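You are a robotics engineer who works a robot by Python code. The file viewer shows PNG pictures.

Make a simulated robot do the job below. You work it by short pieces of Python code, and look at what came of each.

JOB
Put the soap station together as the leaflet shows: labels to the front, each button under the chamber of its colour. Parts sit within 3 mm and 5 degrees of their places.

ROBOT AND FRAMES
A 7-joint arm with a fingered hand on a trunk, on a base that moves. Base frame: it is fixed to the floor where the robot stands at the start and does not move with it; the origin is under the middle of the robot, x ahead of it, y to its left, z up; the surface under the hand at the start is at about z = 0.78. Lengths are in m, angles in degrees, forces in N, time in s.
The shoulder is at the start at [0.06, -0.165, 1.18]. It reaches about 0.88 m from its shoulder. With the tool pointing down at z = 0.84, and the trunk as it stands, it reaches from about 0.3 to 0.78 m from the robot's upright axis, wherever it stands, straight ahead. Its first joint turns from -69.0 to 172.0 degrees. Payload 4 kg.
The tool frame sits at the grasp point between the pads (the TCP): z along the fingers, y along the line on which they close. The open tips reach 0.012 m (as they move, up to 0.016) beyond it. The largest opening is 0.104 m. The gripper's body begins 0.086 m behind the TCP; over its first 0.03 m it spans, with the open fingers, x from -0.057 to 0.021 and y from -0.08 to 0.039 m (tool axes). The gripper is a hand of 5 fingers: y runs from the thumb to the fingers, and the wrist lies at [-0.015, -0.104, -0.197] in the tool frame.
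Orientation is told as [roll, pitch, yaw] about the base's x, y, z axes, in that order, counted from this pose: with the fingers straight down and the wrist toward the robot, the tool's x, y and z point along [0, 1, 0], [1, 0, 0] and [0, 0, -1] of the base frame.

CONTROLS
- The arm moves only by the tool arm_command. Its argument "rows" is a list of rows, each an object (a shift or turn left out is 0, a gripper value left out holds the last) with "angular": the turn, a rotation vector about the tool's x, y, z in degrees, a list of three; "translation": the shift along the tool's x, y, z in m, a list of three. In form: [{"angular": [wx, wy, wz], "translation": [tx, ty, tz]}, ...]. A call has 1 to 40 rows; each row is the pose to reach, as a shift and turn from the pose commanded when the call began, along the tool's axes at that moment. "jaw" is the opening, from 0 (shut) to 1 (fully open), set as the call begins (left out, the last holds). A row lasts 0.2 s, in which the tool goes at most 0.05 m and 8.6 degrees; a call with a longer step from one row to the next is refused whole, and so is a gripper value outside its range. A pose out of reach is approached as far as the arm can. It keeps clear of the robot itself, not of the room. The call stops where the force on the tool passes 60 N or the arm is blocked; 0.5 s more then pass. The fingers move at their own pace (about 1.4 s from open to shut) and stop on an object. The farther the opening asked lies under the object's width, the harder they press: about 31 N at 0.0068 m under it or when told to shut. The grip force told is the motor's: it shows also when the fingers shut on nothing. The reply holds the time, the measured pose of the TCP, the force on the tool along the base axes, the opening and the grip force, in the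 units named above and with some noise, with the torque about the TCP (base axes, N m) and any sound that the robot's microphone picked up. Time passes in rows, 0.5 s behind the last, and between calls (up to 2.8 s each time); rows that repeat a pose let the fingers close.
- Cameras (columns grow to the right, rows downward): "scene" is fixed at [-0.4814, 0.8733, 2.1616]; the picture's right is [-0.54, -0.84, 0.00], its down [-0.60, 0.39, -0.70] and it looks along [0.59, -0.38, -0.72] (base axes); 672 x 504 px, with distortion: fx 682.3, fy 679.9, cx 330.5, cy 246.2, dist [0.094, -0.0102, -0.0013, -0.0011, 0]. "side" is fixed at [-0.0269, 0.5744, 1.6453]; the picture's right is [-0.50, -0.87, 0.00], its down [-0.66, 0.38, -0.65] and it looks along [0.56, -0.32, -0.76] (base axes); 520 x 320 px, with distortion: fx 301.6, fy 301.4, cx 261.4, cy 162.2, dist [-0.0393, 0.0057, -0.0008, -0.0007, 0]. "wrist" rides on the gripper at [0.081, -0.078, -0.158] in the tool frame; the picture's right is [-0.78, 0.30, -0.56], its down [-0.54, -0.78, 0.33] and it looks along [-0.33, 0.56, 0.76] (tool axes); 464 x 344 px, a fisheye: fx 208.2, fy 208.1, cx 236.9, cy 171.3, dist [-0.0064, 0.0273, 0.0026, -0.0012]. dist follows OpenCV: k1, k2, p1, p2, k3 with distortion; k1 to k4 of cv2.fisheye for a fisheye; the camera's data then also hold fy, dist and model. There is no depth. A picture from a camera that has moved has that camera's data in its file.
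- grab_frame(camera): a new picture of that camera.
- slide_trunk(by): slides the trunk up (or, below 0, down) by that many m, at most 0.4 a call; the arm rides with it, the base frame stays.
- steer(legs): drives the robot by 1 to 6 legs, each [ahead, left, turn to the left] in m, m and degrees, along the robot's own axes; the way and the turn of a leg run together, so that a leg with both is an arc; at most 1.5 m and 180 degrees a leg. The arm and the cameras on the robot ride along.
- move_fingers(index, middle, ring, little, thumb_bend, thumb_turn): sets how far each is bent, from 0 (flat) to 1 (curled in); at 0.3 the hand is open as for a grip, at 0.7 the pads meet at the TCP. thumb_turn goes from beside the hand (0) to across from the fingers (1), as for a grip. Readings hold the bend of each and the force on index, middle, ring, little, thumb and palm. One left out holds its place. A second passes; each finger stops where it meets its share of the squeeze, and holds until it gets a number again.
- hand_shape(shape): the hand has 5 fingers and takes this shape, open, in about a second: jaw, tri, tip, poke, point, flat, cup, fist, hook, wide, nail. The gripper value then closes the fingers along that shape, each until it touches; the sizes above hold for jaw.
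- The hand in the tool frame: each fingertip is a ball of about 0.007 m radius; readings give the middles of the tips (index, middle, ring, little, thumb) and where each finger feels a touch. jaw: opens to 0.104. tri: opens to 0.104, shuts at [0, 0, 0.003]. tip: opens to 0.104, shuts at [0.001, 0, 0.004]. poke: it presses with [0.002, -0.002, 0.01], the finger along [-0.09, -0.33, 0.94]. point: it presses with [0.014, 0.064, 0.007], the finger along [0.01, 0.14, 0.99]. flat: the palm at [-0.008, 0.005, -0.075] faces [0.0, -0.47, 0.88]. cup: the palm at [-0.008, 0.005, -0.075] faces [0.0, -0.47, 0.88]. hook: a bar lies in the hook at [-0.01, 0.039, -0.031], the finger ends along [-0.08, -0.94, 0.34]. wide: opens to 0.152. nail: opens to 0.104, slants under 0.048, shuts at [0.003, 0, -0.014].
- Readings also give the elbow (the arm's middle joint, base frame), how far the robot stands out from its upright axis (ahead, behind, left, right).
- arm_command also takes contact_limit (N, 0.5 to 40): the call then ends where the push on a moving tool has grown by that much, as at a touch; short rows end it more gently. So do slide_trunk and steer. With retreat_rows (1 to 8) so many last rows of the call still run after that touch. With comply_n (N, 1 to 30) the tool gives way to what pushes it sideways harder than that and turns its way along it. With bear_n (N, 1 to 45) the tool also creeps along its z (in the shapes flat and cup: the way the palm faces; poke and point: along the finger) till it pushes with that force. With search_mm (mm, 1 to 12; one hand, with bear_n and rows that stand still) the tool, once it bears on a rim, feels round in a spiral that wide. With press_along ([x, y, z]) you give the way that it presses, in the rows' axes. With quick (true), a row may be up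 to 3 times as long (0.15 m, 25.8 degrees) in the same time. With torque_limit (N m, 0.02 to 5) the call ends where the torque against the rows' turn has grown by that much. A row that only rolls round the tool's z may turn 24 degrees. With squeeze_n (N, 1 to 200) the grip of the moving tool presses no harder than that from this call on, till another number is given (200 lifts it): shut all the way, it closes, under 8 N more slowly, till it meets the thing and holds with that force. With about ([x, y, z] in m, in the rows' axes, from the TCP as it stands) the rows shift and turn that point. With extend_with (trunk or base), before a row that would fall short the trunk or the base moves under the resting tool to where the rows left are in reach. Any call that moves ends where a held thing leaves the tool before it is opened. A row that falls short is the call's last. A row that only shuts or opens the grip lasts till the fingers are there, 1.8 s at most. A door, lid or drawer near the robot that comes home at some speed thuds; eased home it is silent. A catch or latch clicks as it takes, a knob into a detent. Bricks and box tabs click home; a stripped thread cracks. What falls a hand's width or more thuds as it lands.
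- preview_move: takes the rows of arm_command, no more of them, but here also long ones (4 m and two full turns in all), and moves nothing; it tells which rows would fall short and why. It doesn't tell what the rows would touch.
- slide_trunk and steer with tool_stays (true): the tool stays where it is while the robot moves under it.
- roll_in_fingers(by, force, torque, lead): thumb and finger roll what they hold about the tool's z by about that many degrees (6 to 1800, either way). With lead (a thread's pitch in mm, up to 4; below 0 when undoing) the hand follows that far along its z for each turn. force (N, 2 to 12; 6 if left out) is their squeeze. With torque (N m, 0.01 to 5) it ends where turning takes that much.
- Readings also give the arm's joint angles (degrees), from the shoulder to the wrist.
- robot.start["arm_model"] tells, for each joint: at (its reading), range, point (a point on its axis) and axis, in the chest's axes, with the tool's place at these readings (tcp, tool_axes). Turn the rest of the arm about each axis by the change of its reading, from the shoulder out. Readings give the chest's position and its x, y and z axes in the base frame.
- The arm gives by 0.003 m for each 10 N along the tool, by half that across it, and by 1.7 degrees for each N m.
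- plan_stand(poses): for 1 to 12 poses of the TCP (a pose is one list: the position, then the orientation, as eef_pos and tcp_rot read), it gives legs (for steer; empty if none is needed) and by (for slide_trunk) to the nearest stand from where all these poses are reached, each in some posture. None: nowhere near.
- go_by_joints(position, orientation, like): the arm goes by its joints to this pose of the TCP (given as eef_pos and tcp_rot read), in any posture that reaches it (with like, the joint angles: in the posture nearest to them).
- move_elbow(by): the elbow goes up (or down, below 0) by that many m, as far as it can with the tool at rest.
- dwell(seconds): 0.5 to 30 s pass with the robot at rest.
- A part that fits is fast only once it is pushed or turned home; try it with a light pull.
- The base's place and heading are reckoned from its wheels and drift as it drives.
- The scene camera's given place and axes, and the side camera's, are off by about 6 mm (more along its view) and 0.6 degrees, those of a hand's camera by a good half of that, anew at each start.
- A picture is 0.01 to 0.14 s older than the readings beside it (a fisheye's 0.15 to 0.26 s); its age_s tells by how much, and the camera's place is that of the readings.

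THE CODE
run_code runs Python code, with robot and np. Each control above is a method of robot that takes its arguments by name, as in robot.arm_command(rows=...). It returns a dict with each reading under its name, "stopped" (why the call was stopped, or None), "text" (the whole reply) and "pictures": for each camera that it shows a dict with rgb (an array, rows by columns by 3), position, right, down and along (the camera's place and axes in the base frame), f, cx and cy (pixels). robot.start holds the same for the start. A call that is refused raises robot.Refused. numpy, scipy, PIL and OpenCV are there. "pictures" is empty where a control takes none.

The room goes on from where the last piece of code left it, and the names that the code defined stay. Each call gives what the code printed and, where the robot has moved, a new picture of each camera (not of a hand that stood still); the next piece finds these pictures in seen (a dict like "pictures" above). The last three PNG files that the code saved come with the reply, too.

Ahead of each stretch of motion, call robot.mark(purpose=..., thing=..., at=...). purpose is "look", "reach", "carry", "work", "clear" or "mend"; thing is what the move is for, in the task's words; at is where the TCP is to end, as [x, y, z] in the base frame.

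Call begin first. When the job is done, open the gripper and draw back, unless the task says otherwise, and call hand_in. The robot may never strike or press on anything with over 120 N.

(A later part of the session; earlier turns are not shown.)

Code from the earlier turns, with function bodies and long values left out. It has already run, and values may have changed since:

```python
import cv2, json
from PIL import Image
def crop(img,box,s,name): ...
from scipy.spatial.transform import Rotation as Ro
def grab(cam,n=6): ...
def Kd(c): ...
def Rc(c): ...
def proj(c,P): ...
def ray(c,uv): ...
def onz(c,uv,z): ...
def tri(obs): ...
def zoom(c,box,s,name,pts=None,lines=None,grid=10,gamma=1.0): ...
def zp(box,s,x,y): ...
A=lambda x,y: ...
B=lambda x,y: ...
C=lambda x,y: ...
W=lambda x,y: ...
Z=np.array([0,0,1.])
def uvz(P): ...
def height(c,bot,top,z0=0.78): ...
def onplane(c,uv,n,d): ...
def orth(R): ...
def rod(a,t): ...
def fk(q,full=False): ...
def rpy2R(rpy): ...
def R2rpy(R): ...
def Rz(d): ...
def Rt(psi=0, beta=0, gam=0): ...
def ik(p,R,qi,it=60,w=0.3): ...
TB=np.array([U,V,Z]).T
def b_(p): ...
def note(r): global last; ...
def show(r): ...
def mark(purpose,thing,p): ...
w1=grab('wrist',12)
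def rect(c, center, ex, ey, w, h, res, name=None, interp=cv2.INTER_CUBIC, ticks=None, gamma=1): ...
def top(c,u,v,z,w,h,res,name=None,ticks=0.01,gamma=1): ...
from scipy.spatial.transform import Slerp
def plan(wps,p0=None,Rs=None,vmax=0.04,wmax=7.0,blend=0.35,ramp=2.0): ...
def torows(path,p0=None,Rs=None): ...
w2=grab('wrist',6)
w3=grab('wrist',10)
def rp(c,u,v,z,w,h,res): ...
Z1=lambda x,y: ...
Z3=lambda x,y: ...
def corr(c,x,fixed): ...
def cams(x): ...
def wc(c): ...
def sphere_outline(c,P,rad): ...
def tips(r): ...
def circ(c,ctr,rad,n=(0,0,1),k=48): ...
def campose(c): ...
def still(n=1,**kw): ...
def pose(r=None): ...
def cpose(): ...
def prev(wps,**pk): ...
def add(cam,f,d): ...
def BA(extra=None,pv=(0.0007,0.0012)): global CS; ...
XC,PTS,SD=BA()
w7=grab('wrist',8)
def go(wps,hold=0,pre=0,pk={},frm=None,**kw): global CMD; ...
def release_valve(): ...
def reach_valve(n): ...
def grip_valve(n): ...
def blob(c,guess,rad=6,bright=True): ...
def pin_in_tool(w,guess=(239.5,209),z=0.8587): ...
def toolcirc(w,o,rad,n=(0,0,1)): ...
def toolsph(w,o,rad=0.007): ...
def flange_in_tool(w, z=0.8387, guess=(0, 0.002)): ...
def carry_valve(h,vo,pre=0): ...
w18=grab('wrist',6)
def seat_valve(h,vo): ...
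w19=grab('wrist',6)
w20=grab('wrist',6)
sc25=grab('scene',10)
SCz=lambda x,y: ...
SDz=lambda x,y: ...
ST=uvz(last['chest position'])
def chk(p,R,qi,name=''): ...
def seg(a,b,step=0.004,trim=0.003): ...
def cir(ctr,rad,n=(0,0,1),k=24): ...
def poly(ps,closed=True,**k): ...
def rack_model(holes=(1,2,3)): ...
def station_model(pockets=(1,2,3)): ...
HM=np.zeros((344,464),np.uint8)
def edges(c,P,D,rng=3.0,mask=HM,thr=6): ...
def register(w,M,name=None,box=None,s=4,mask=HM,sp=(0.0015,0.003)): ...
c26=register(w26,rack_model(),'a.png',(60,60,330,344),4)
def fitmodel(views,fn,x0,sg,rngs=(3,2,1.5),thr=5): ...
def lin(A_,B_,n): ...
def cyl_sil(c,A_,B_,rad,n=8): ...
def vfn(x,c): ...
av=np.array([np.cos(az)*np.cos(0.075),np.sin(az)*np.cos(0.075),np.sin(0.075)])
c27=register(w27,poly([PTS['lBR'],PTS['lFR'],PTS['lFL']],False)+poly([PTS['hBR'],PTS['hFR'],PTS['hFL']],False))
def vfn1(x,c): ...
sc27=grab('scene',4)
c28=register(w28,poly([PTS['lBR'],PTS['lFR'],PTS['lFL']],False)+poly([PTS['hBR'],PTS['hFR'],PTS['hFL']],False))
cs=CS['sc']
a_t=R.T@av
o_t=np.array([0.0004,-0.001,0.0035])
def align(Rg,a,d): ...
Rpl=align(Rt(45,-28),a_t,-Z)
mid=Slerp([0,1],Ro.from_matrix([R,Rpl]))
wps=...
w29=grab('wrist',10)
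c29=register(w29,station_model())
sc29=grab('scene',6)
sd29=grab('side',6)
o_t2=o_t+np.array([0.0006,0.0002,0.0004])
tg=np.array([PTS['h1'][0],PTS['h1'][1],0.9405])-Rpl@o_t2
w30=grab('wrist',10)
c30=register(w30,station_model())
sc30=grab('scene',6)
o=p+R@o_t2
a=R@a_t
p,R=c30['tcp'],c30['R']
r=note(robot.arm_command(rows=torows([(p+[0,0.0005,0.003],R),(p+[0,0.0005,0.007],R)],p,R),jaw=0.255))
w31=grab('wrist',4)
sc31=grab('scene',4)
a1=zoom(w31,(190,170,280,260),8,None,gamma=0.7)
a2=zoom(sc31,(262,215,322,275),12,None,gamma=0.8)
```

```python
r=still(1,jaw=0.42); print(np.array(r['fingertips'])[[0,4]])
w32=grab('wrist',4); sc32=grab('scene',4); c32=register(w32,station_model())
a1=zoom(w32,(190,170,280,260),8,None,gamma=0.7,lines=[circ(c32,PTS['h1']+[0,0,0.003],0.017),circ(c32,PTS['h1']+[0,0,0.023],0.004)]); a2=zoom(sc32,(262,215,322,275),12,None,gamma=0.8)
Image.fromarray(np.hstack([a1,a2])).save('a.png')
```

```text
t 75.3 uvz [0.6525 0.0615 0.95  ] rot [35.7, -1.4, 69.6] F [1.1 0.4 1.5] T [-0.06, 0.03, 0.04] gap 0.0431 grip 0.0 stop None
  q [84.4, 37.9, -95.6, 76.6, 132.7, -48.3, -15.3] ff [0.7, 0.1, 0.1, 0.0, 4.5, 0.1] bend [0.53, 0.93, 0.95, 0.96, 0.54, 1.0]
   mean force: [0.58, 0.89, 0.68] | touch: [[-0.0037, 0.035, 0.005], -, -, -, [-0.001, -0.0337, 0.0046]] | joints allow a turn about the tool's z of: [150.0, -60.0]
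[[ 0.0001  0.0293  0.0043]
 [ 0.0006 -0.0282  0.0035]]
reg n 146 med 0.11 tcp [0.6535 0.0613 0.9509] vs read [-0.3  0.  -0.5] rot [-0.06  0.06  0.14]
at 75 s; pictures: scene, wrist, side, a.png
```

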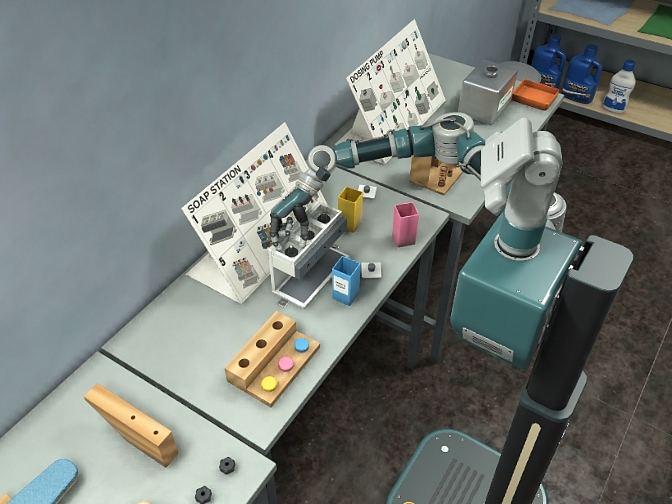

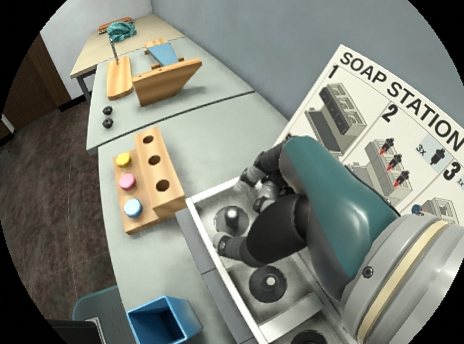

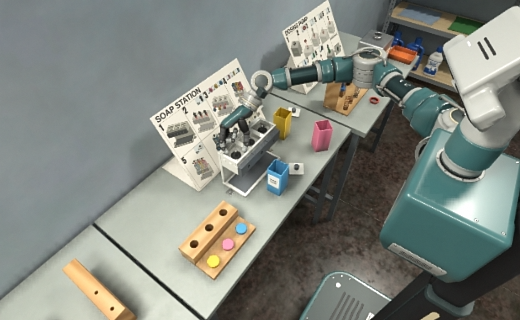

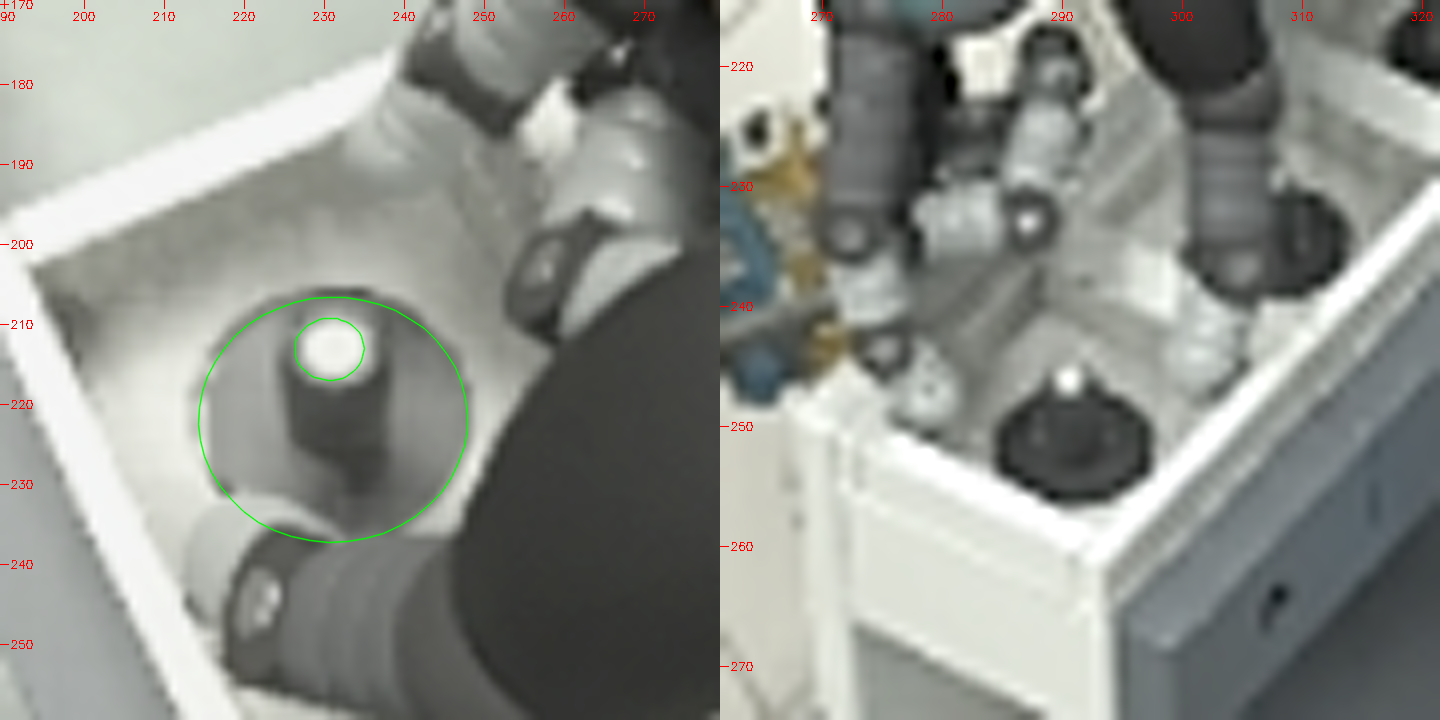

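```python
def sideview(c,P,name=None,w=0.06,h=0.04,res=0.0001,gamma=0.7):
    d=np.array(P)-uvz(c['position']); d[2]=0; d/=np.linalg.norm(d); ex=np.cross(d,Z)
    im=rect(c,P,ex,Z,w,h,res,None,gamma=gamma)
    for k in range(-int(h/2/0.005),int(h/2/0.005)+1):
        y=int(im.shape[0]/2-k*0.005/res); cv2.line(im,(0,y),(15,y),(255,0,0),1); cv2.putText(im,'%d'%round(P[2]*1000+5*k),(18,y+4),0,0.4,(255,0,0),1)
    for k in range(-5,6):
        x=int(im.shape[1]/2+k*0.005/res); cv2.line(im,(x,0),(x,12),(255,0,0),1)
    return im
ims=[[sideview(c,np.r_[PTS[b][:2],0.805]) for b in('bB','bP')] for c in(c26,c27,c28)]
Image.fromarray(np.vstack([np.hstack(i) for i in ims])).save('a.png')
c7=register(w7,station_model()); c19=register(w19,station_model()); c20=register(w20,station_model())
ims=[rect(c,(0.6008,-0.0085,0.912),(0,-1,0),(0,0,1),0.24,0.06,0.0002,ticks=0.01,gamma=0.6) for c in(c7,c19,c20,corr(sc25,XC[:6],1))]
Image.fromarray(np.vstack(ims)).save('b.png')
e=np.array([0.125,0,0.29]); e/=np.linalg.norm(e)
c18=register(w18,station_model()); c3=wc(w3)
Image.fromarray(np.hstack([rect(c,np.array([0.738,-0.075,0.78])+e*0.21,(0,-1,0),e,0.12,0.14,0.0002) for c in (wc(w1),wc(w2))])).save('c.png')
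```

```text
reg n 231 med 0.11 tcp [ 0.6471 -0.0826  0.9446] vs read [ 0.2 -1.2  2.7] rot [-0.07  0.08  0.14]
reg n 224 med 0.15 tcp [ 0.651  -0.0092  0.9421] vs read [0.6 1.5 0.2] rot [ 0.08 -0.06  0.08]
reg n 253 med 0.13 tcp [ 0.6496 -0.0106  0.9794] vs read [ 1.2 -0.4 -0.7] rot [ 0.05 -0.03  0.08]
reg n 263 med 0.10 tcp [ 0.6538 -0.0087  1.0043] vs read [-0.1 -1.2 -0.2] rot [-0.   -0.05  0.07]
at 75 s; pictures: a.png, b.png, c.png
```

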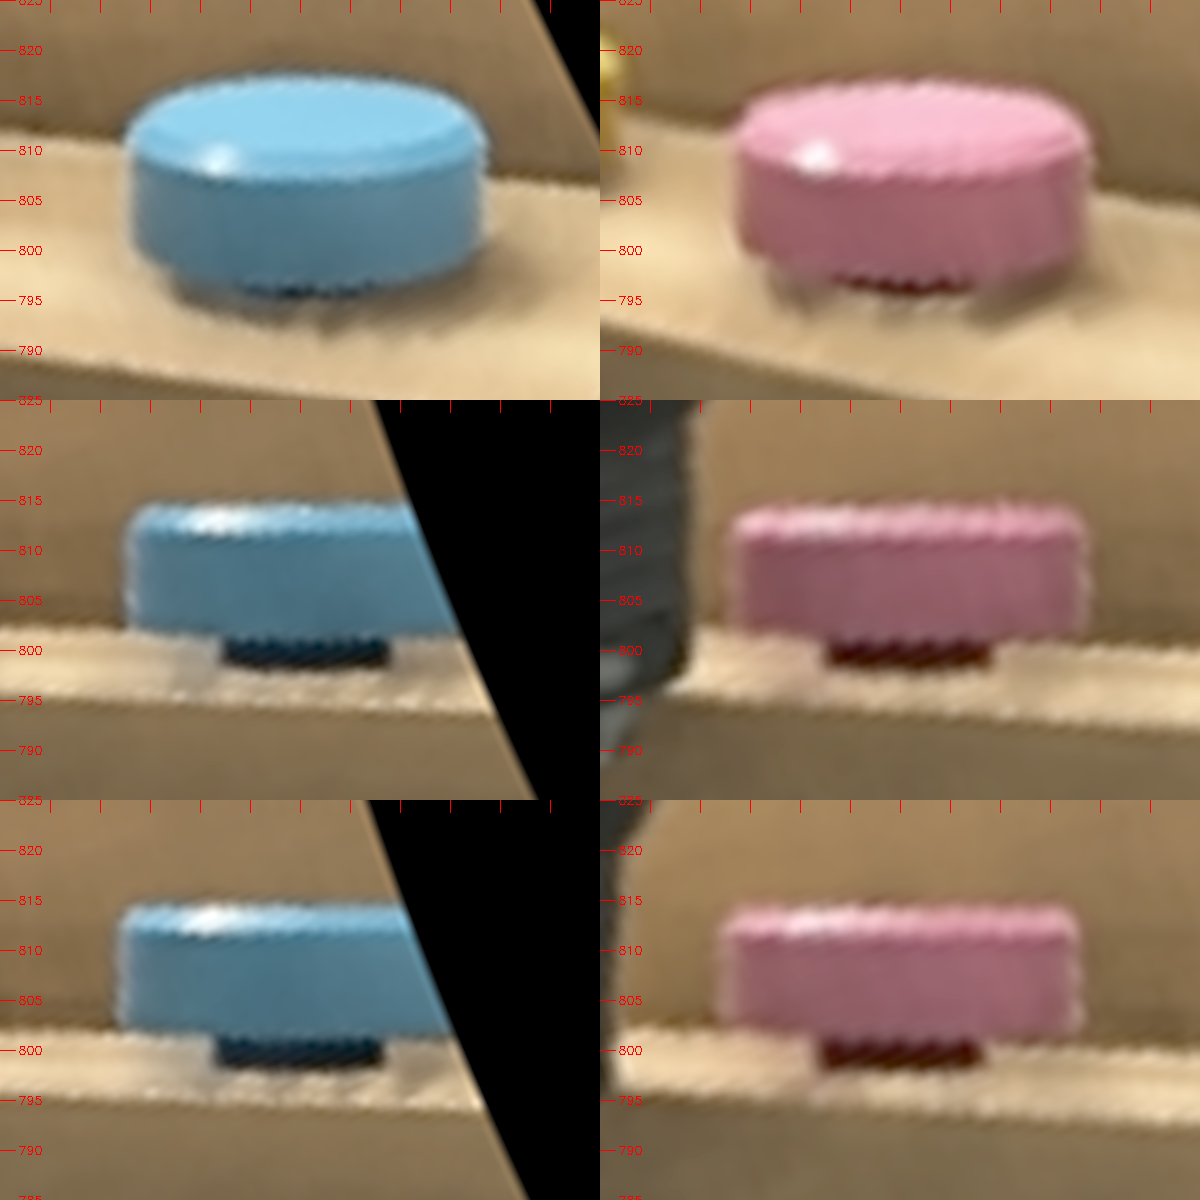

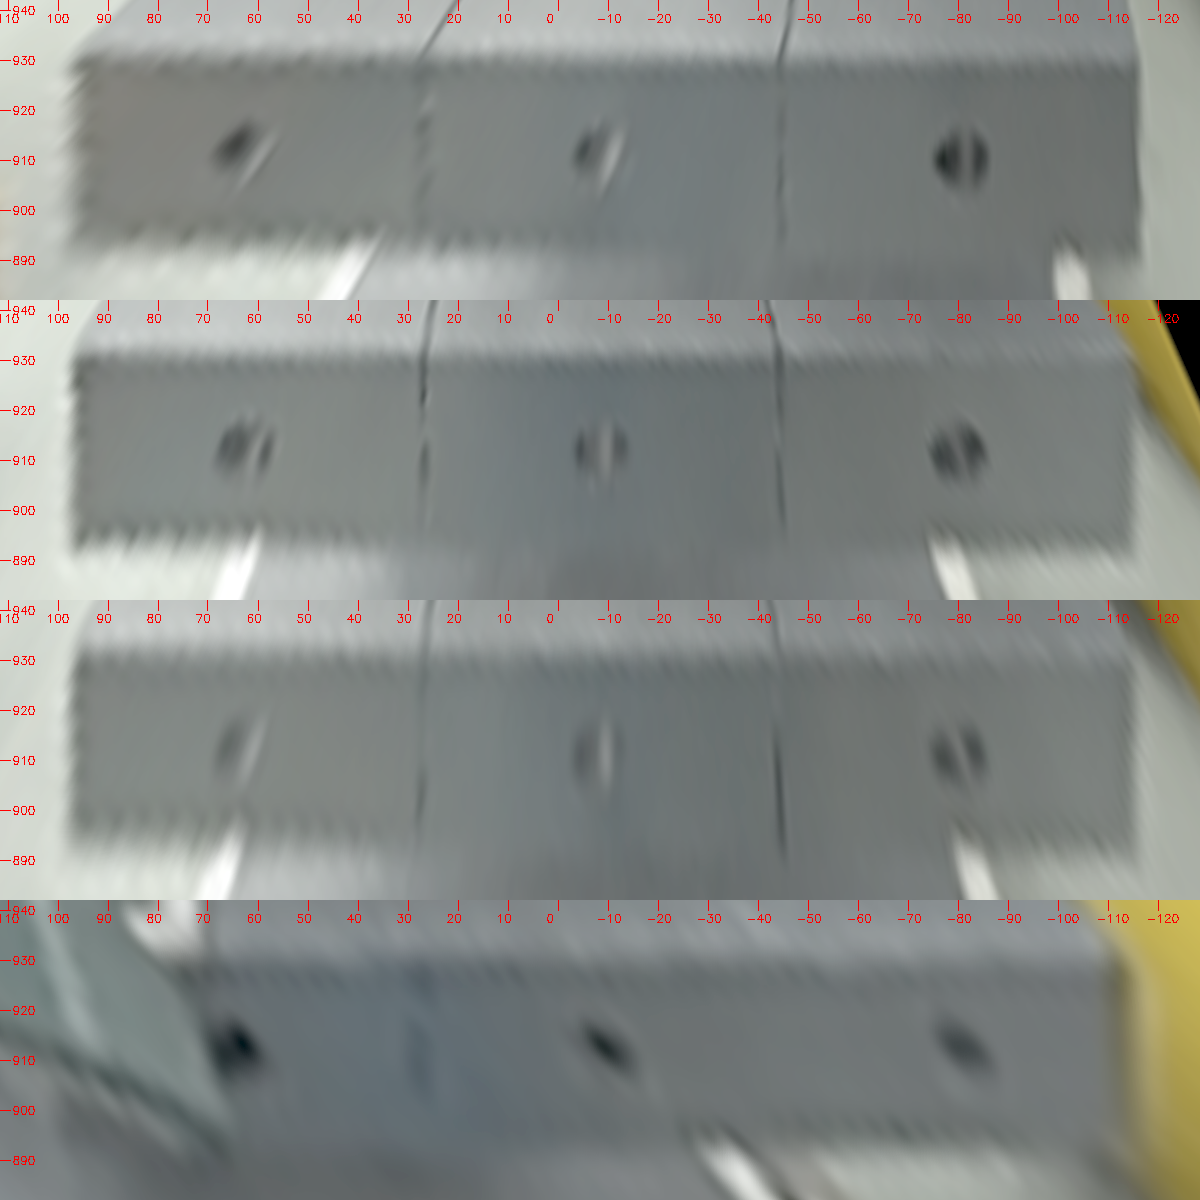

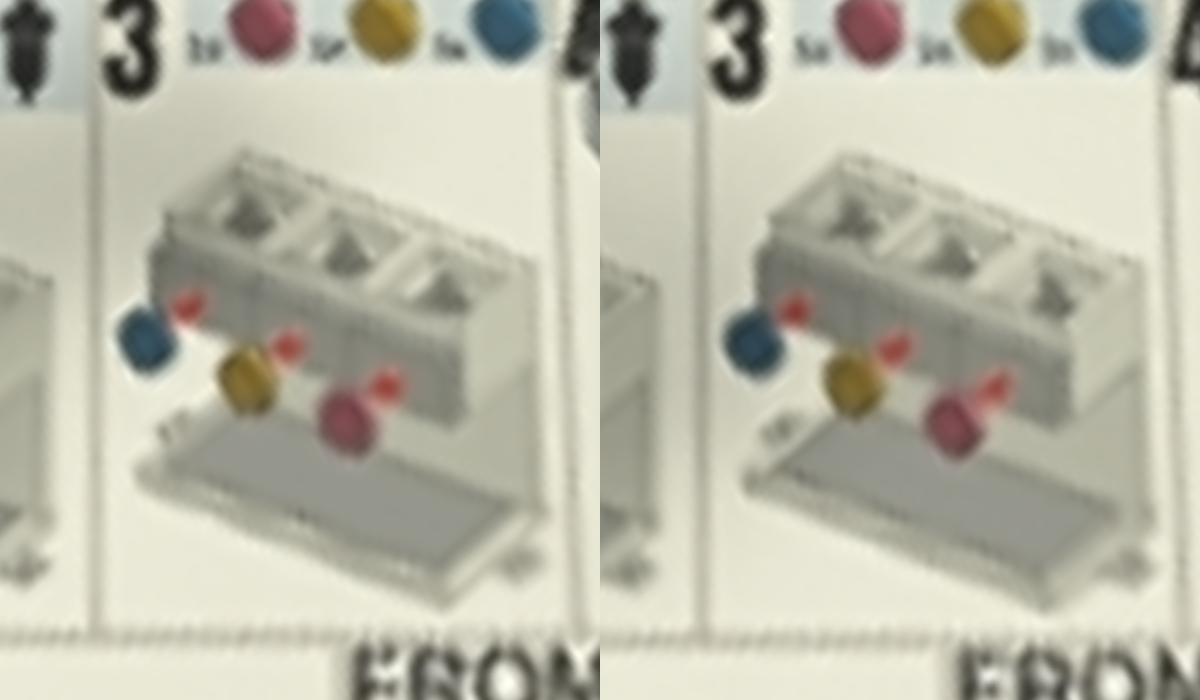

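```python
def intool(cs,uv,c,xt):
    n=TB@c['R'][:,0]; P=uvz(onplane(cs,uv,n,n@b_(c['tcp'])+xt)[0]); return (c['R'].T@(P-c['tcp'])).round(4)
for nm,xy,xt in(('idx tip',(420,548),0),('idx dip',(478,552),0.001),('idx pip',(607,592),0.004),('thumb',(447,312),0),('thumb ip',(522,232),0),('lit pip',(500,315),-0.043),('ring pip',(490,395),-0.027),('mid pip',(520,495),-0.009)):
    print(nm,intool(CS['sc'],zp((265,350),12,*xy),c27,xt))
print('sc32')
for nm,xy,xt in(('idx tip',(930,390),0),('idx dip',(885,349),0.001),('idx pip',(852,240),0.004),('thumb',(1205,365),0),('thumb ip',(1243,270),0),('thumb mcp',(1232,100),0),('mid dip',(1027,220),-0.009)):
    print(nm,intool(CS['sc'],zp((262,215),12,xy[0]-720,xy[1]),c32,xt))
zoom(sc32,(255,165,335,265),11,'a.png',gamma=0.7)
zoom(sc27,(285,320,395,415),10,'b.png',gamma=0.7)
```

```text
idx tip [-0.      0.0263  0.0043]
idx dip [ 0.001   0.0302 -0.0086]
idx pip [ 0.004   0.045  -0.0369]
thumb [ 0.     -0.0259  0.0033]
thumb ip [-0.     -0.0393 -0.0129]
lit pip [-0.043   0.013  -0.0407]
ring pip [-0.027   0.0176 -0.0284]
mid pip [-0.009   0.0279 -0.0244]
sc32
idx tip [-0.      0.0285  0.0014]
idx dip [ 0.001   0.0367 -0.0084]
idx pip [ 0.004   0.041  -0.0322]
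thumb [-0.     -0.0284  0.0037]
thumb ip [-0.     -0.0384 -0.015 ]
thumb mcp [-0.     -0.04   -0.0505]
mid dip [-0.009   0.0038 -0.0297]
at 75 s; pictures: a.png, b.png
```

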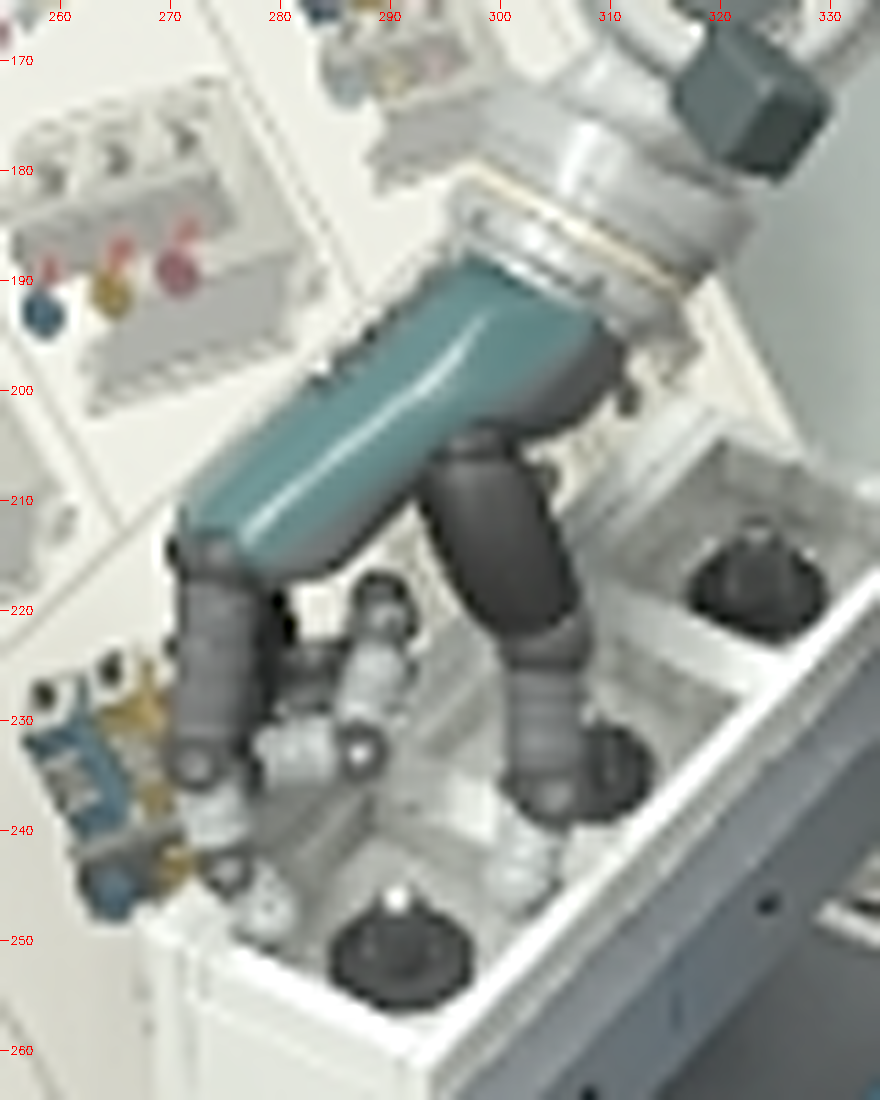

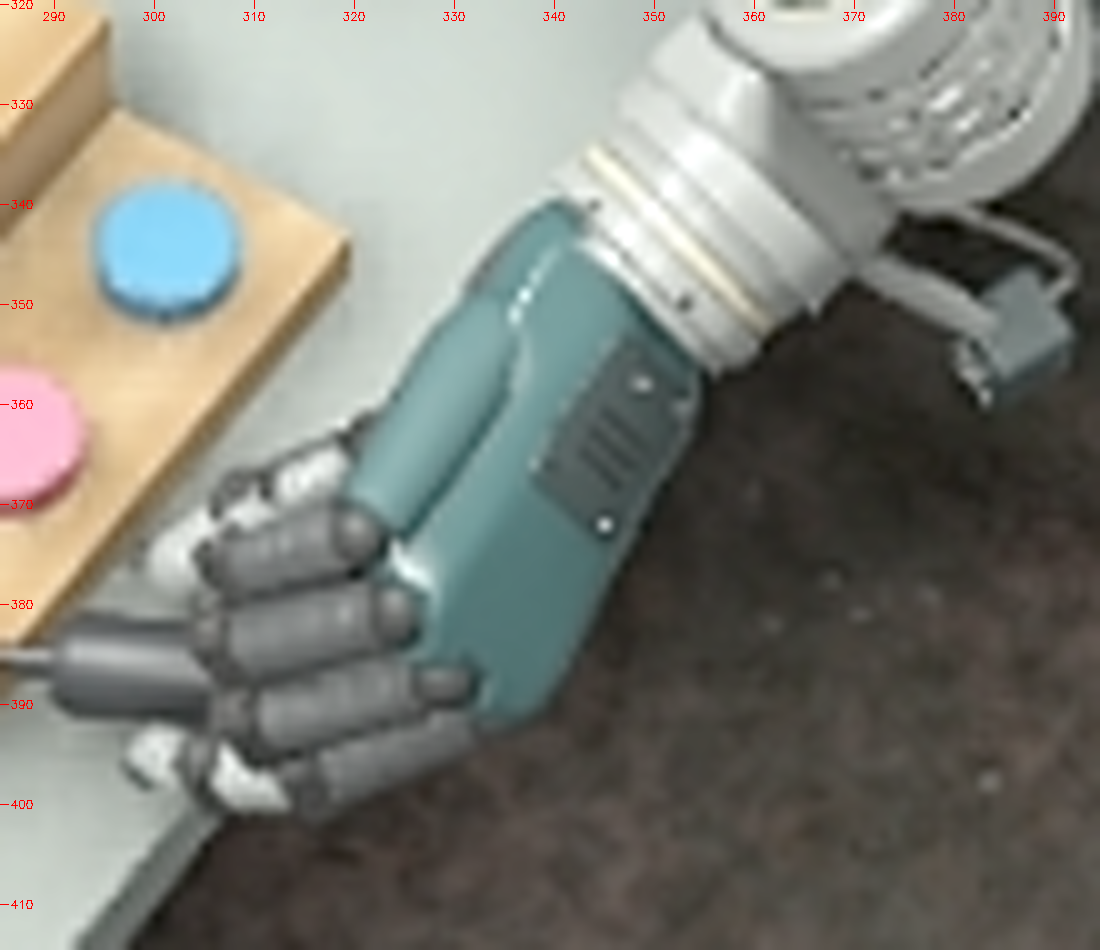

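```python
def spheres(gap=0.045):
    h=gap/2+0.008
    return {'itip':(0,h,0.004,0.0075),'idip':(0.001,h+0.0075,-0.008,0.007),'ipip':(0.004,0.046,-0.034,0.0085),'imcp':(0.012,0.034,-0.075,0.012),'pal1':(0.008,0,-0.1,0.016),'pal2':(0.005,-0.03,-0.12,0.018),
    'ttip':(0,-h,0.003,0.008),'tip':(0,-h-0.011,-0.014,0.009),'tmcp':(0,-0.042,-0.05,0.011),'tbase':(0.003,-0.03,-0.075,0.016),
    'mpip':(-0.009,0.027,-0.024,0.008),'mdip':(-0.009,0.004,-0.03,0.007),'rpip':(-0.027,0.018,-0.028,0.008),'rdip':(-0.026,-0.002,-0.036,0.007),'lpip':(-0.043,0.012,-0.04,0.008),'ldip':(-0.04,-0.004,-0.044,0.007),'lmcp':(-0.046,0.018,-0.08,0.012),
    'flange':(-0.015,-0.062,-0.142,0.04),'wrist':(-0.015,-0.104,-0.197,0.058),'cam':(0.086,-0.087,-0.17,0.022)}
def sdbox(P,lo,hi):
    d=np.maximum(np.array(lo)-P,P-np.array(hi)); return np.linalg.norm(np.maximum(d,0))+min(d.max(),0)
def sdcyl(P,c,r,z0,z1):
    d=np.array([np.hypot(*(P[:2]-c[:2]))-r,max(z0-P[2],P[2]-z1)]); return np.linalg.norm(np.maximum(d,0))+min(d.max(),0)
OB={'high':lambda P:sdbox(P,(0.5615,0.176,0.78),(0.621,0.376,0.8348)),'bluech':lambda P:sdbox(P,(0.501,-0.027,0.78),(0.5555,0.029,0.896)),
 'station':lambda P:min(sdbox(P,(0.6008,-0.1165,0.894),(0.62,0.0995,0.9295)),sdbox(P,(0.617,-0.1165,0.894),(0.697,0.0995,0.9456))),'pinkch':lambda P:sdcyl(P,np.array([0.502,-0.264]),0.037,0.78,0.896),'yelch':lambda P:sdcyl(P,np.array([0.663,-0.234]),0.037,0.78,0.896),'table':lambda P:sdbox(P,(0.44,-0.45,0.75),(0.95,0.47,0.781))}
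for b in('bB','bP','bY'): OB[b]=(lambda P,b=b: sdcyl(P,PTS[b],0.0175,0.8,0.814))
def clear(p,R,gap=0.045,skip=(),n=3):
    out=[]
    for k,s in spheres(gap).items():
        P=np.array(p)+R@np.array(s[:3])
        for o,f in OB.items():
            if o not in skip: out.append((round((f(P)-s[3])*1000,1),k,o))
    return sorted(out)[:n]
PIN=np.array([0.0004,-0.0005,0.0036])
for beta in(0,-8,-12,-16):
    for psi in(60,75,90,100,110):
        R=Rt(psi,beta); print(beta,psi,clear(np.r_[PTS['bP'][:2],0.8088]-R@PIN,R,skip=('bP','table')))
    R=Rt(90,90+beta)
    for h in('bh1','bh2','bh3'): print('   ins',h,clear(PTS[h]+[-0.010,0,0]-R@PIN,R,0.036,skip=('station',),n=2))
```

```text
0 60 [(np.float64(1.3), 'rpip', 'high'), (np.float64(9.6), 'lpip', 'high'), (np.float64(10.5), 'mpip', 'high')]
0 75 [(np.float64(2.7), 'rpip', 'high'), (np.float64(6.5), 'idip', 'bY'), (np.float64(6.6), 'tip', 'bB')]
0 90 [(np.float64(4.2), 'idip', 'bY'), (np.float64(4.8), 'tip', 'bB'), (np.float64(6.1), 'rpip', 'high')]
0 100 [(np.float64(5.6), 'idip', 'bY'), (np.float64(5.7), 'tip', 'bB'), (np.float64(9.5), 'rpip', 'high')]
0 110 [(np.float64(8.6), 'tip', 'bB'), (np.float64(9.2), 'idip', 'bY'), (np.float64(10.0), 'lpip', 'high')]
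   ins bh1 [(np.float64(-1.2), 'tbase', 'bluech'), (np.float64(5.9), 'tmcp', 'bluech')]
   ins bh2 [(np.float64(-6.8), 'imcp', 'bluech'), (np.float64(0.7), 'pal1', 'bluech')]
   ins bh3 [(np.float64(6.4), 'ipip', 'bluech'), (np.float64(7.7), 'imcp', 'bluech')]
-8 60 [(np.float64(-3.9), 'rpip', 'high'), (np.float64(3.1), 'lpip', 'high'), (np.float64(7.2), 'mpip', 'high')]
-8 75 [(np.float64(-2.7), 'rpip', 'high'), (np.float64(3.1), 'lpip', 'high'), (np.float64(5.6), 'tip', 'bB')]
-8 90 [(np.float64(0.9), 'rpip', 'high'), (np.float64(3.1), 'lpip', 'high'), (np.float64(4.2), 'idip', 'bY')]
-8 100 [(np.float64(3.1), 'lpip', 'high'), (np.float64(4.6), 'rpip', 'high'), (np.float64(5.1), 'idip', 'bY')]
-8 110 [(np.float64(3.1), 'lpip', 'high'), (np.float64(6.9), 'rdip', 'high'), (np.float64(8.1), 'idip', 'bY')]
   ins bh1 [(np.float64(9.4), 'tbase', 'bluech'), (np.float64(13.4), 'tmcp', 'bluech')]
   ins bh2 [(np.float64(4.2), 'imcp', 'bluech'), (np.float64(11.3), 'tbase', 'bluech')]
   ins bh3 [(np.float64(11.2), 'ipip', 'bluech'), (np.float64(13.0), 'imcp', 'bluech')]
-12 60 [(np.float64(-5.8), 'rpip', 'high'), (np.float64(-0.4), 'lpip', 'high'), (np.float64(5.2), 'ldip', 'high')]
-12 75 [(np.float64(-4.7), 'rpip', 'high'), (np.float64(-0.4), 'lpip', 'high'), (np.float64(3.7), 'rdip', 'high')]
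-12 90 [(np.float64(-1.0), 'rpip', 'high'), (np.float64(-0.4), 'lpip', 'high'), (np.float64(2.6), 'rdip', 'high')]
-12 100 [(np.float64(-0.4), 'lpip', 'high'), (np.float64(2.7), 'rpip', 'high'), (np.float64(2.8), 'rdip', 'high')]
-12 110 [(np.float64(-0.4), 'lpip', 'high'), (np.float64(3.7), 'rdip', 'high'), (np.float64(5.2), 'ldip', 'high')]
   ins bh1 [(np.float64(14.7), 'tbase', 'bluech'), (np.float64(17.1), 'tmcp', 'bluech')]
   ins bh2 [(np.float64(9.7), 'imcp', 'bluech'), (np.float64(14.5), 'ipip', 'bluech')]
   ins bh3 [(np.float64(13.6), 'ipip', 'bluech'), (np.float64(16.9), 'imcp', 'bluech')]
-16 60 [(np.float64(-7.2), 'rpip', 'high'), (np.float64(-4.1), 'lpip', 'high'), (np.float64(1.6), 'ldip', 'high')]
-16 75 [(np.float64(-6.3), 'rpip', 'high'), (np.float64(-4.1), 'lpip', 'high'), (np.float64(0.4), 'rdip', 'high')]
-16 90 [(np.float64(-4.1), 'lpip', 'high'), (np.float64(-2.7), 'rpip', 'high'), (np.float64(-0.7), 'rdip', 'high')]
-16 100 [(np.float64(-4.1), 'lpip', 'high'), (np.float64(-0.5), 'rdip', 'high'), (np.float64(1.1), 'rpip', 'high')]
-16 110 [(np.float64(-4.1), 'lpip', 'high'), (np.float64(0.5), 'rdip', 'high'), (np.float64(1.6), 'ldip', 'high')]
   ins bh1 [(np.float64(19.5), 'tip', 'bluech'), (np.float64(20.0), 'tbase', 'bluech')]
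   ins bh2 [(np.float64(15.3), 'imcp', 'bluech'), (np.float64(16.9), 'ipip', 'bluech')]
   ins bh3 [(np.float64(16.1), 'ipip', 'bluech'), (np.float64(21.2), 'imcp', 'bluech')]
at 75 s; pictures: none, as the robot has not moved
```

```python
def Rins(beta,roll): return Ro.from_euler('x',roll,degrees=True).as_matrix()@Rt(90,90+beta)
def armclear(p,R,qi):
    q,e=ik(np.array(p)-ST,R,qi); pts=fk(q,True)[2]+ST; out=[]
    for t in np.linspace(0,1,9):
        P=pts[3]*(1-t)+pts[5]*t
        for o,f in OB.items(): out.append((round(float(f(P)-0.05)*1000),round(t,2),o))
    return np.round(q),sorted(out)[0]
qn=np.array(last['joint angles'])
for b,psi,beta in(('bB',90,-3),('bB',80,-3),('bP',100,-4),('bY',110,-8)):
    R=Rt(psi,beta); g=np.r_[PTS[b][:2],0.8088]-R@PIN
    print(b,psi,beta,[(float(a),k,o) for a,k,o in clear(g,R,skip=(b,'table'),n=5)],armclear(g,R,qn))
for h,beta,roll in(('bh1',-3,-12),('bh3',-4,15),('bh2',-8,6)):
    R=Rins(beta,roll); g=PTS[h]+[-0.010,0,0]-R@PIN
    print(h,[(float(a),k,o) for a,k,o in clear(g,R,0.036,skip=('station',))],armclear(g,R,np.array([36,56,-69,128,-10,-31,-10.])))
p,R=c32['tcp'],c32['R']; Rb=Rt(88,-3); g=np.r_[PTS['bB'][:2],0.8088]-Rb@PIN
wps=[(p+[0,0,0.04],R,0.02),((0.56,0.19,0.98),Rt(70,-15)),(g+[0,0,0.07],Rb),(g+[0,0,0.03],Rb,0.02)]
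prev(wps)
mark('reach','blue button',g)
r=go(wps,frm=(p,R),hold=1); print(np.array(r['fingertips'])[[0,4]])
w33=grab('wrist',10); c33=register(w33,rack_model()); sc33=grab('scene',4)
def bfit(c,b):
    def fn(x,c): return [cir((x[0],x[1],0.8125),x[2],(0,0,1),36)]
    x,pp=fitmodel([(c,HM)],fn,np.r_[PTS[b][:2],0.017],[0.002,0.002,0.001]); return x,pp[0]
zoom(w33,(100,130,300,300),6,'a.png',lines=[circ(c33,np.r_[PTS[b][:2],z],0.0175) for b in('bB','bP','bY') for z in(0.8025,0.812)])
zoom(sc33,(255,230,365,370),7,'b.png',gamma=0.8)
```

```text
bB 90 -3 [(3.8, 'idip', 'bP'), (4.0, 'rpip', 'high'), (7.3, 'lpip', 'high'), (8.7, 'itip', 'bP'), (10.0, 'rdip', 'high')] (array([ 58.,  19., -78.,  90.,  79., -58., -27.]), (44, np.float64(1.0), 'station'))
bB 80 -3 [(1.4, 'rpip', 'high'), (5.0, 'idip', 'bP'), (7.3, 'lpip', 'high'), (9.7, 'itip', 'bP'), (10.5, 'rdip', 'high')] (array([ 58.,  21., -80.,  94.,  71., -54., -11.]), (57, np.float64(1.0), 'station'))
bP 100 -4 [(5.3, 'idip', 'bY'), (6.0, 'tip', 'bB'), (6.5, 'lpip', 'high'), (6.9, 'rpip', 'high'), (9.3, 'rdip', 'high')] (array([ 59.,   6., -77.,  76.,  84., -63., -39.]), (52, np.float64(0.88), 'station'))
bY 110 -8 [(3.1, 'lpip', 'high'), (6.8, 'rdip', 'high'), (8.5, 'ldip', 'high'), (9.0, 'rpip', 'high'), (10.2, 'tip', 'bP')] (array([ 62., -10., -77.,  52.,  93., -70., -55.]), (75, np.float64(0.62), 'station'))
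bh1 [(8.9, 'tbase', 'bluech'), (17.3, 'tmcp', 'bluech'), (21.9, 'tip', 'bluech')] (array([ 28.,  46., -65., 123., -26., -33., -25.]), (77, np.float64(1.0), 'bluech'))
bh3 [(15.2, 'imcp', 'bluech'), (20.5, 'ipip', 'bluech'), (26.0, 'cam', 'table')] (array([-13.,  36.,  -7., 115., -51.,  17.,   9.]), (49, np.float64(1.0), 'pinkch'))
bh2 [(7.8, 'imcp', 'bluech'), (8.8, 'tbase', 'bluech'), (11.5, 'pal1', 'bluech')] (array([ 10.,  53., -43., 121., -44., -12.,   8.]), (98, np.float64(1.0), 'bluech'))
every row is in reach
t 78.5 uvz [0.5227 0.2122 0.8421] rot [2.9, 0.0, 112.2] F [-0.4 -0.9 -0.2] T [0.01, 0.0, -0.01] gap 0.0437 grip 0.1 stop None
  q [85.4, 17.6, -110.4, 93.1, 99.4, -33.4, -19.6] ff [0.0, 0.0, 0.0, 0.1, 0.1, 0.1] bend [0.52, 0.93, 0.95, 0.96, 0.53, 1.0]
   joints allow a turn about the tool's z of: [0.0, -150.0]
   cam pose [0.5224 0.2112 0.8426] err mm [ 0.6 -0.6  0.3] rot err [-0.05 -0.05 -0.19]
[[ 0.0003  0.0308  0.0047]
 [-0.0008 -0.0294  0.0031]]
reg n 90 med 0.11 tcp [0.5219 0.2124 0.8431] vs read [-0.5  1.2  0.4] rot [0.11 0.07 0.15]
at 79 s; pictures: scene, wrist, side, a.png, b.png
```

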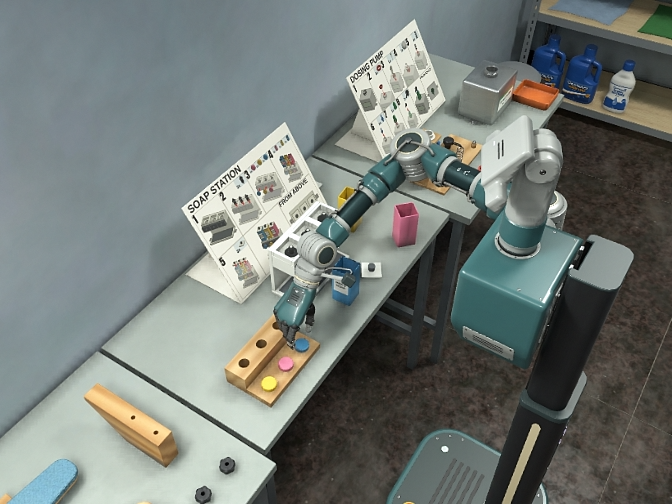

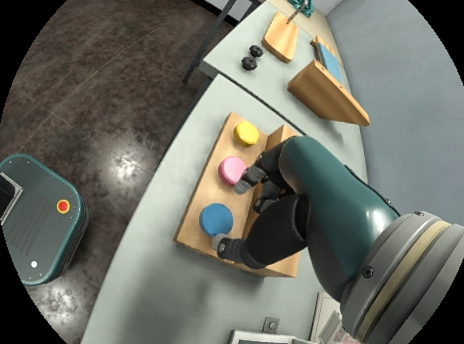

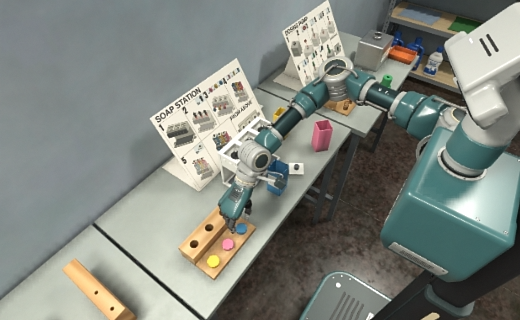

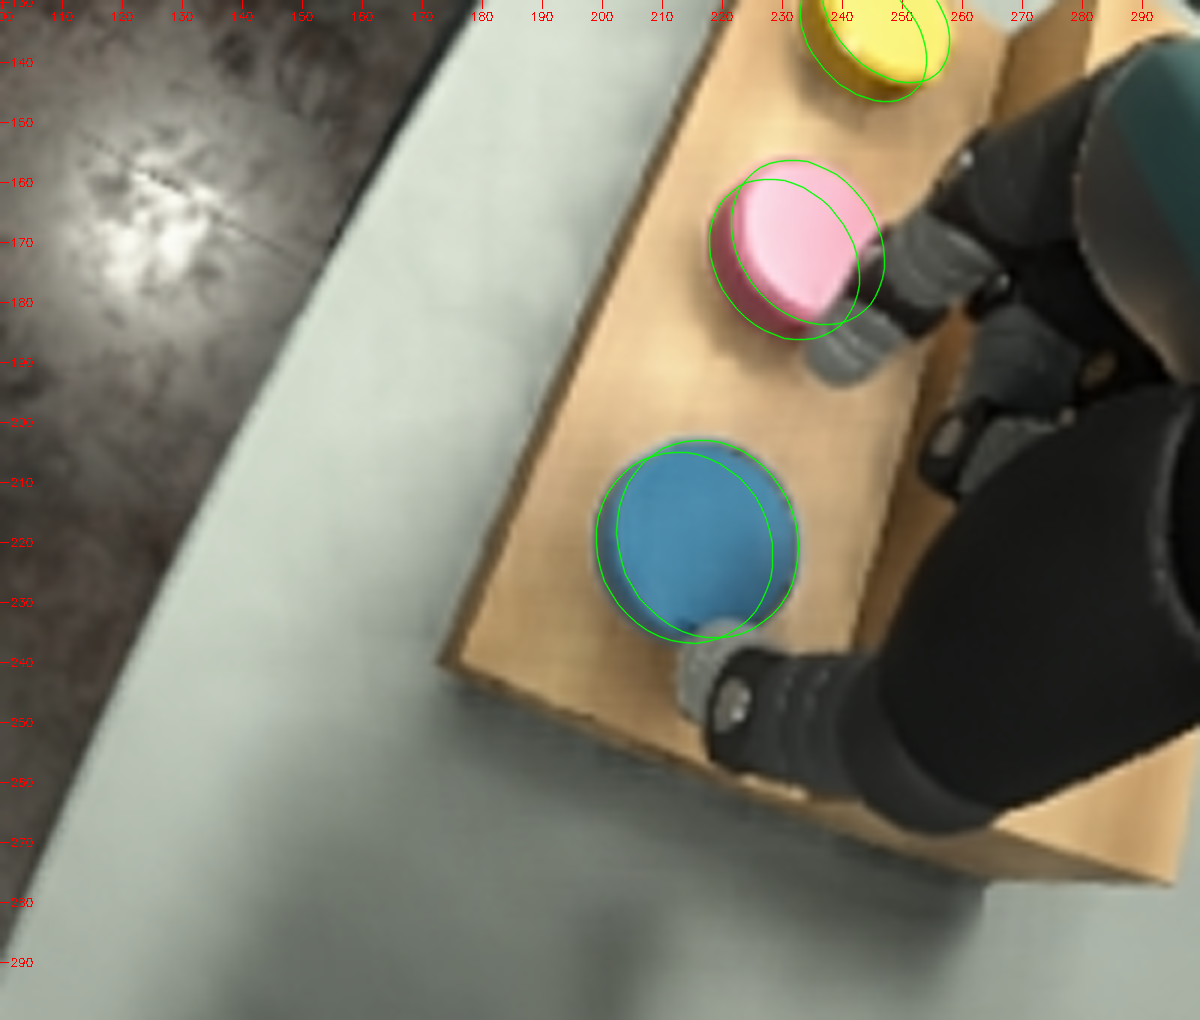

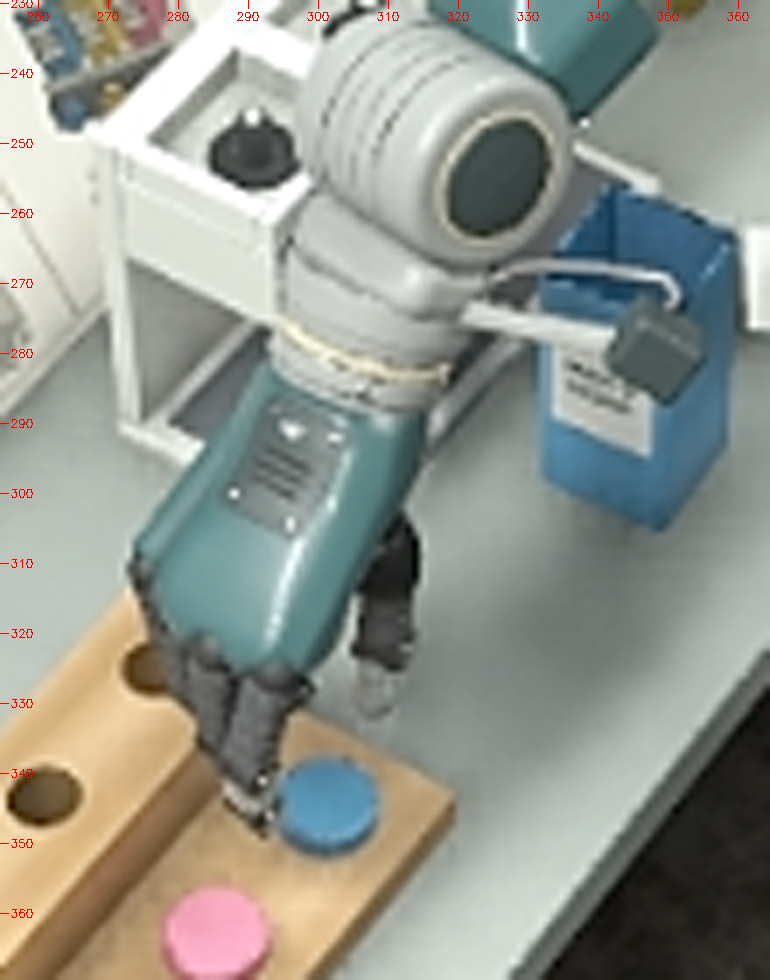

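```python
def down_button(b,c,Rb):
    g=np.r_[PTS[b][:2],0.8090]-Rb@PIN
    r=go([(g+[0,0,0.018],Rb,0.012),(g,Rb,0.008)],frm=(c['tcp'],c['R']),pk=dict(ramp=1.5),hold=1)
    w=grab('wrist',8); c=register(w,rack_model()+[cir(np.r_[PTS[k][:2],0.8025],0.0175) for k in(b,)])
    o=c['R'].T@(np.r_[PTS[b][:2],0.8075]-c['tcp']); print('disc centre in tool',o)
    return r,w,c,o
mark('reach','blue button',g)
r,w34,c34,o=down_button('bB',c33,Rb)
zoom(w34,(170,150,290,280),8,'a.png',lines=[circ(c34,np.r_[PTS['bB'][:2],z],0.0175) for z in(0.8025,0.812)]+[sphere_outline(c34,b_(c34['tcp']+c34['R']@np.array(r['fingertips'][i])),0.007) for i in(0,4)],gamma=0.8)
```

```text
t 79.8 uvz [0.5219 0.2106 0.8115] rot [3.0, 0.0, 112.7] F [-0.2  0.2  0.6] T [0.02, 0.02, 0.02] gap 0.0437 grip 0.1 stop None
  q [81.5, 17.0, -110.7, 90.3, 98.5, -32.3, -22.6] ff [0.1, 0.0, 0.0, 0.0, 0.1, 0.1] bend [0.52, 0.93, 0.95, 0.96, 0.53, 1.0]
   joints allow a turn about the tool's z of: [0.0, -140.0]
   cam pose [0.5225 0.2116 0.8112] err mm [ 0.7 -0.2 -1.4] rot err [ 0.07 -0.03  0.15]
reg n 93 med 0.11 tcp [0.522  0.2116 0.8126] vs read [-0.5 -0.   1.4] rot [0.1  0.05 0.03]
disc centre in tool [ 0.0005 -0.0003  0.0051]
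at 80 s; pictures: scene, wrist, side, a.png
```

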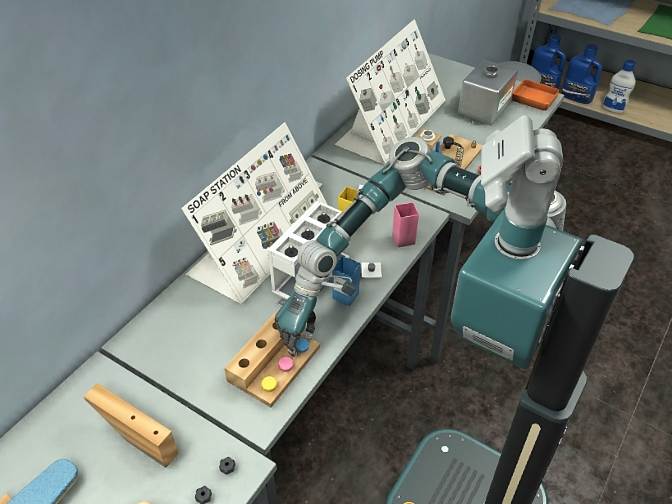

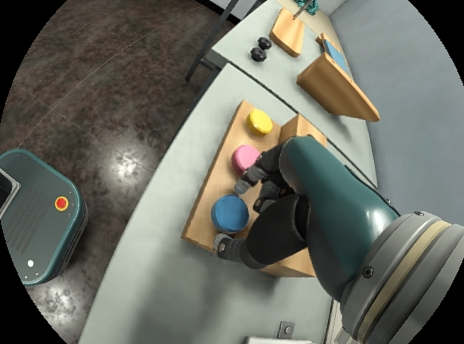

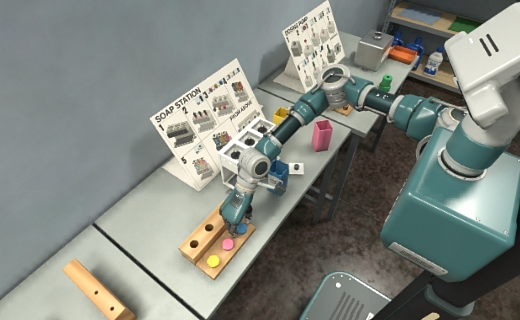

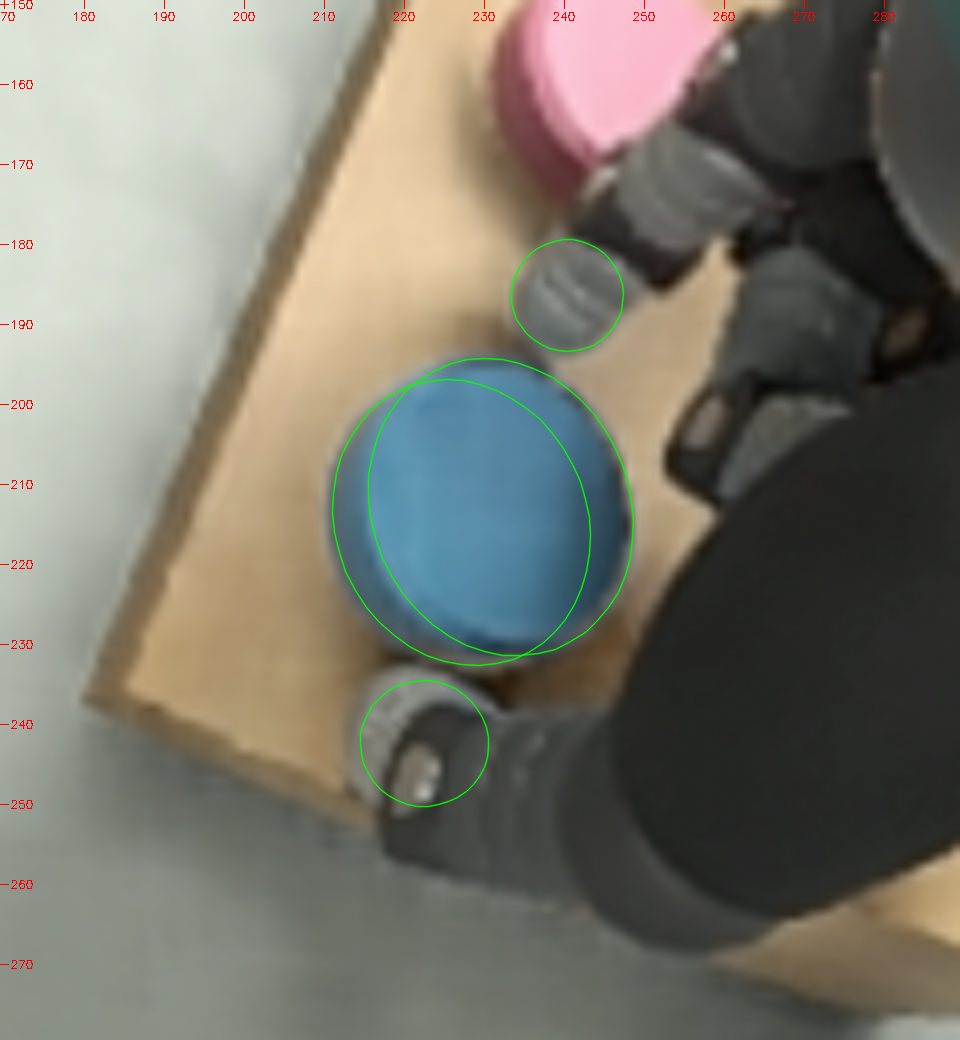

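```python
r=still(1,jaw=0,squeeze_n=15); print(np.array(r['fingertips'])[[0,4]]); print(r['touch'])
w35=grab('wrist',8); c35=register(w35,rack_model())
zoom(w35,(170,150,290,280),8,'a.png',lines=[circ(c35,np.r_[PTS['bB'][:2],z],0.0175) for z in(0.8025,0.812)],gamma=0.8)
```

```text
t 81.1 uvz [0.5213 0.2102 0.8108] rot [3.0, 0.0, 112.7] F [-0.3  0.3 -0.3] T [0.03, 0.0, 0.0] gap 0.03 grip 15.1 stop None
  q [81.4, 16.9, -110.6, 90.1, 98.6, -32.3, -22.8] ff [14.2, 0.1, 0.1, 0.1, 13.8, 0.1] bend [0.59, 0.96, 0.98, 0.99, 0.57, 1.0]
   mean force: [-0.33, 0.46, 0.12] | touch: [[-0.0003, 0.0164, 0.0041], -, -, -, [-0.0011, -0.0192, 0.0029]] | joints allow a turn about the tool's z of: [0.0, -140.0]
[[ 0.0002  0.0204  0.0038]
 [ 0.0006 -0.0239  0.0021]]
[[-0.0003, 0.0164, 0.0041], None, None, None, [-0.0011, -0.0192, 0.0029]]
reg n 95 med 0.12 tcp [0.5224 0.2114 0.8117] vs read [-0.4 -0.6  0.4] rot [0.05 0.02 0.06]
at 81 s; pictures: scene, wrist, side, a.png
```

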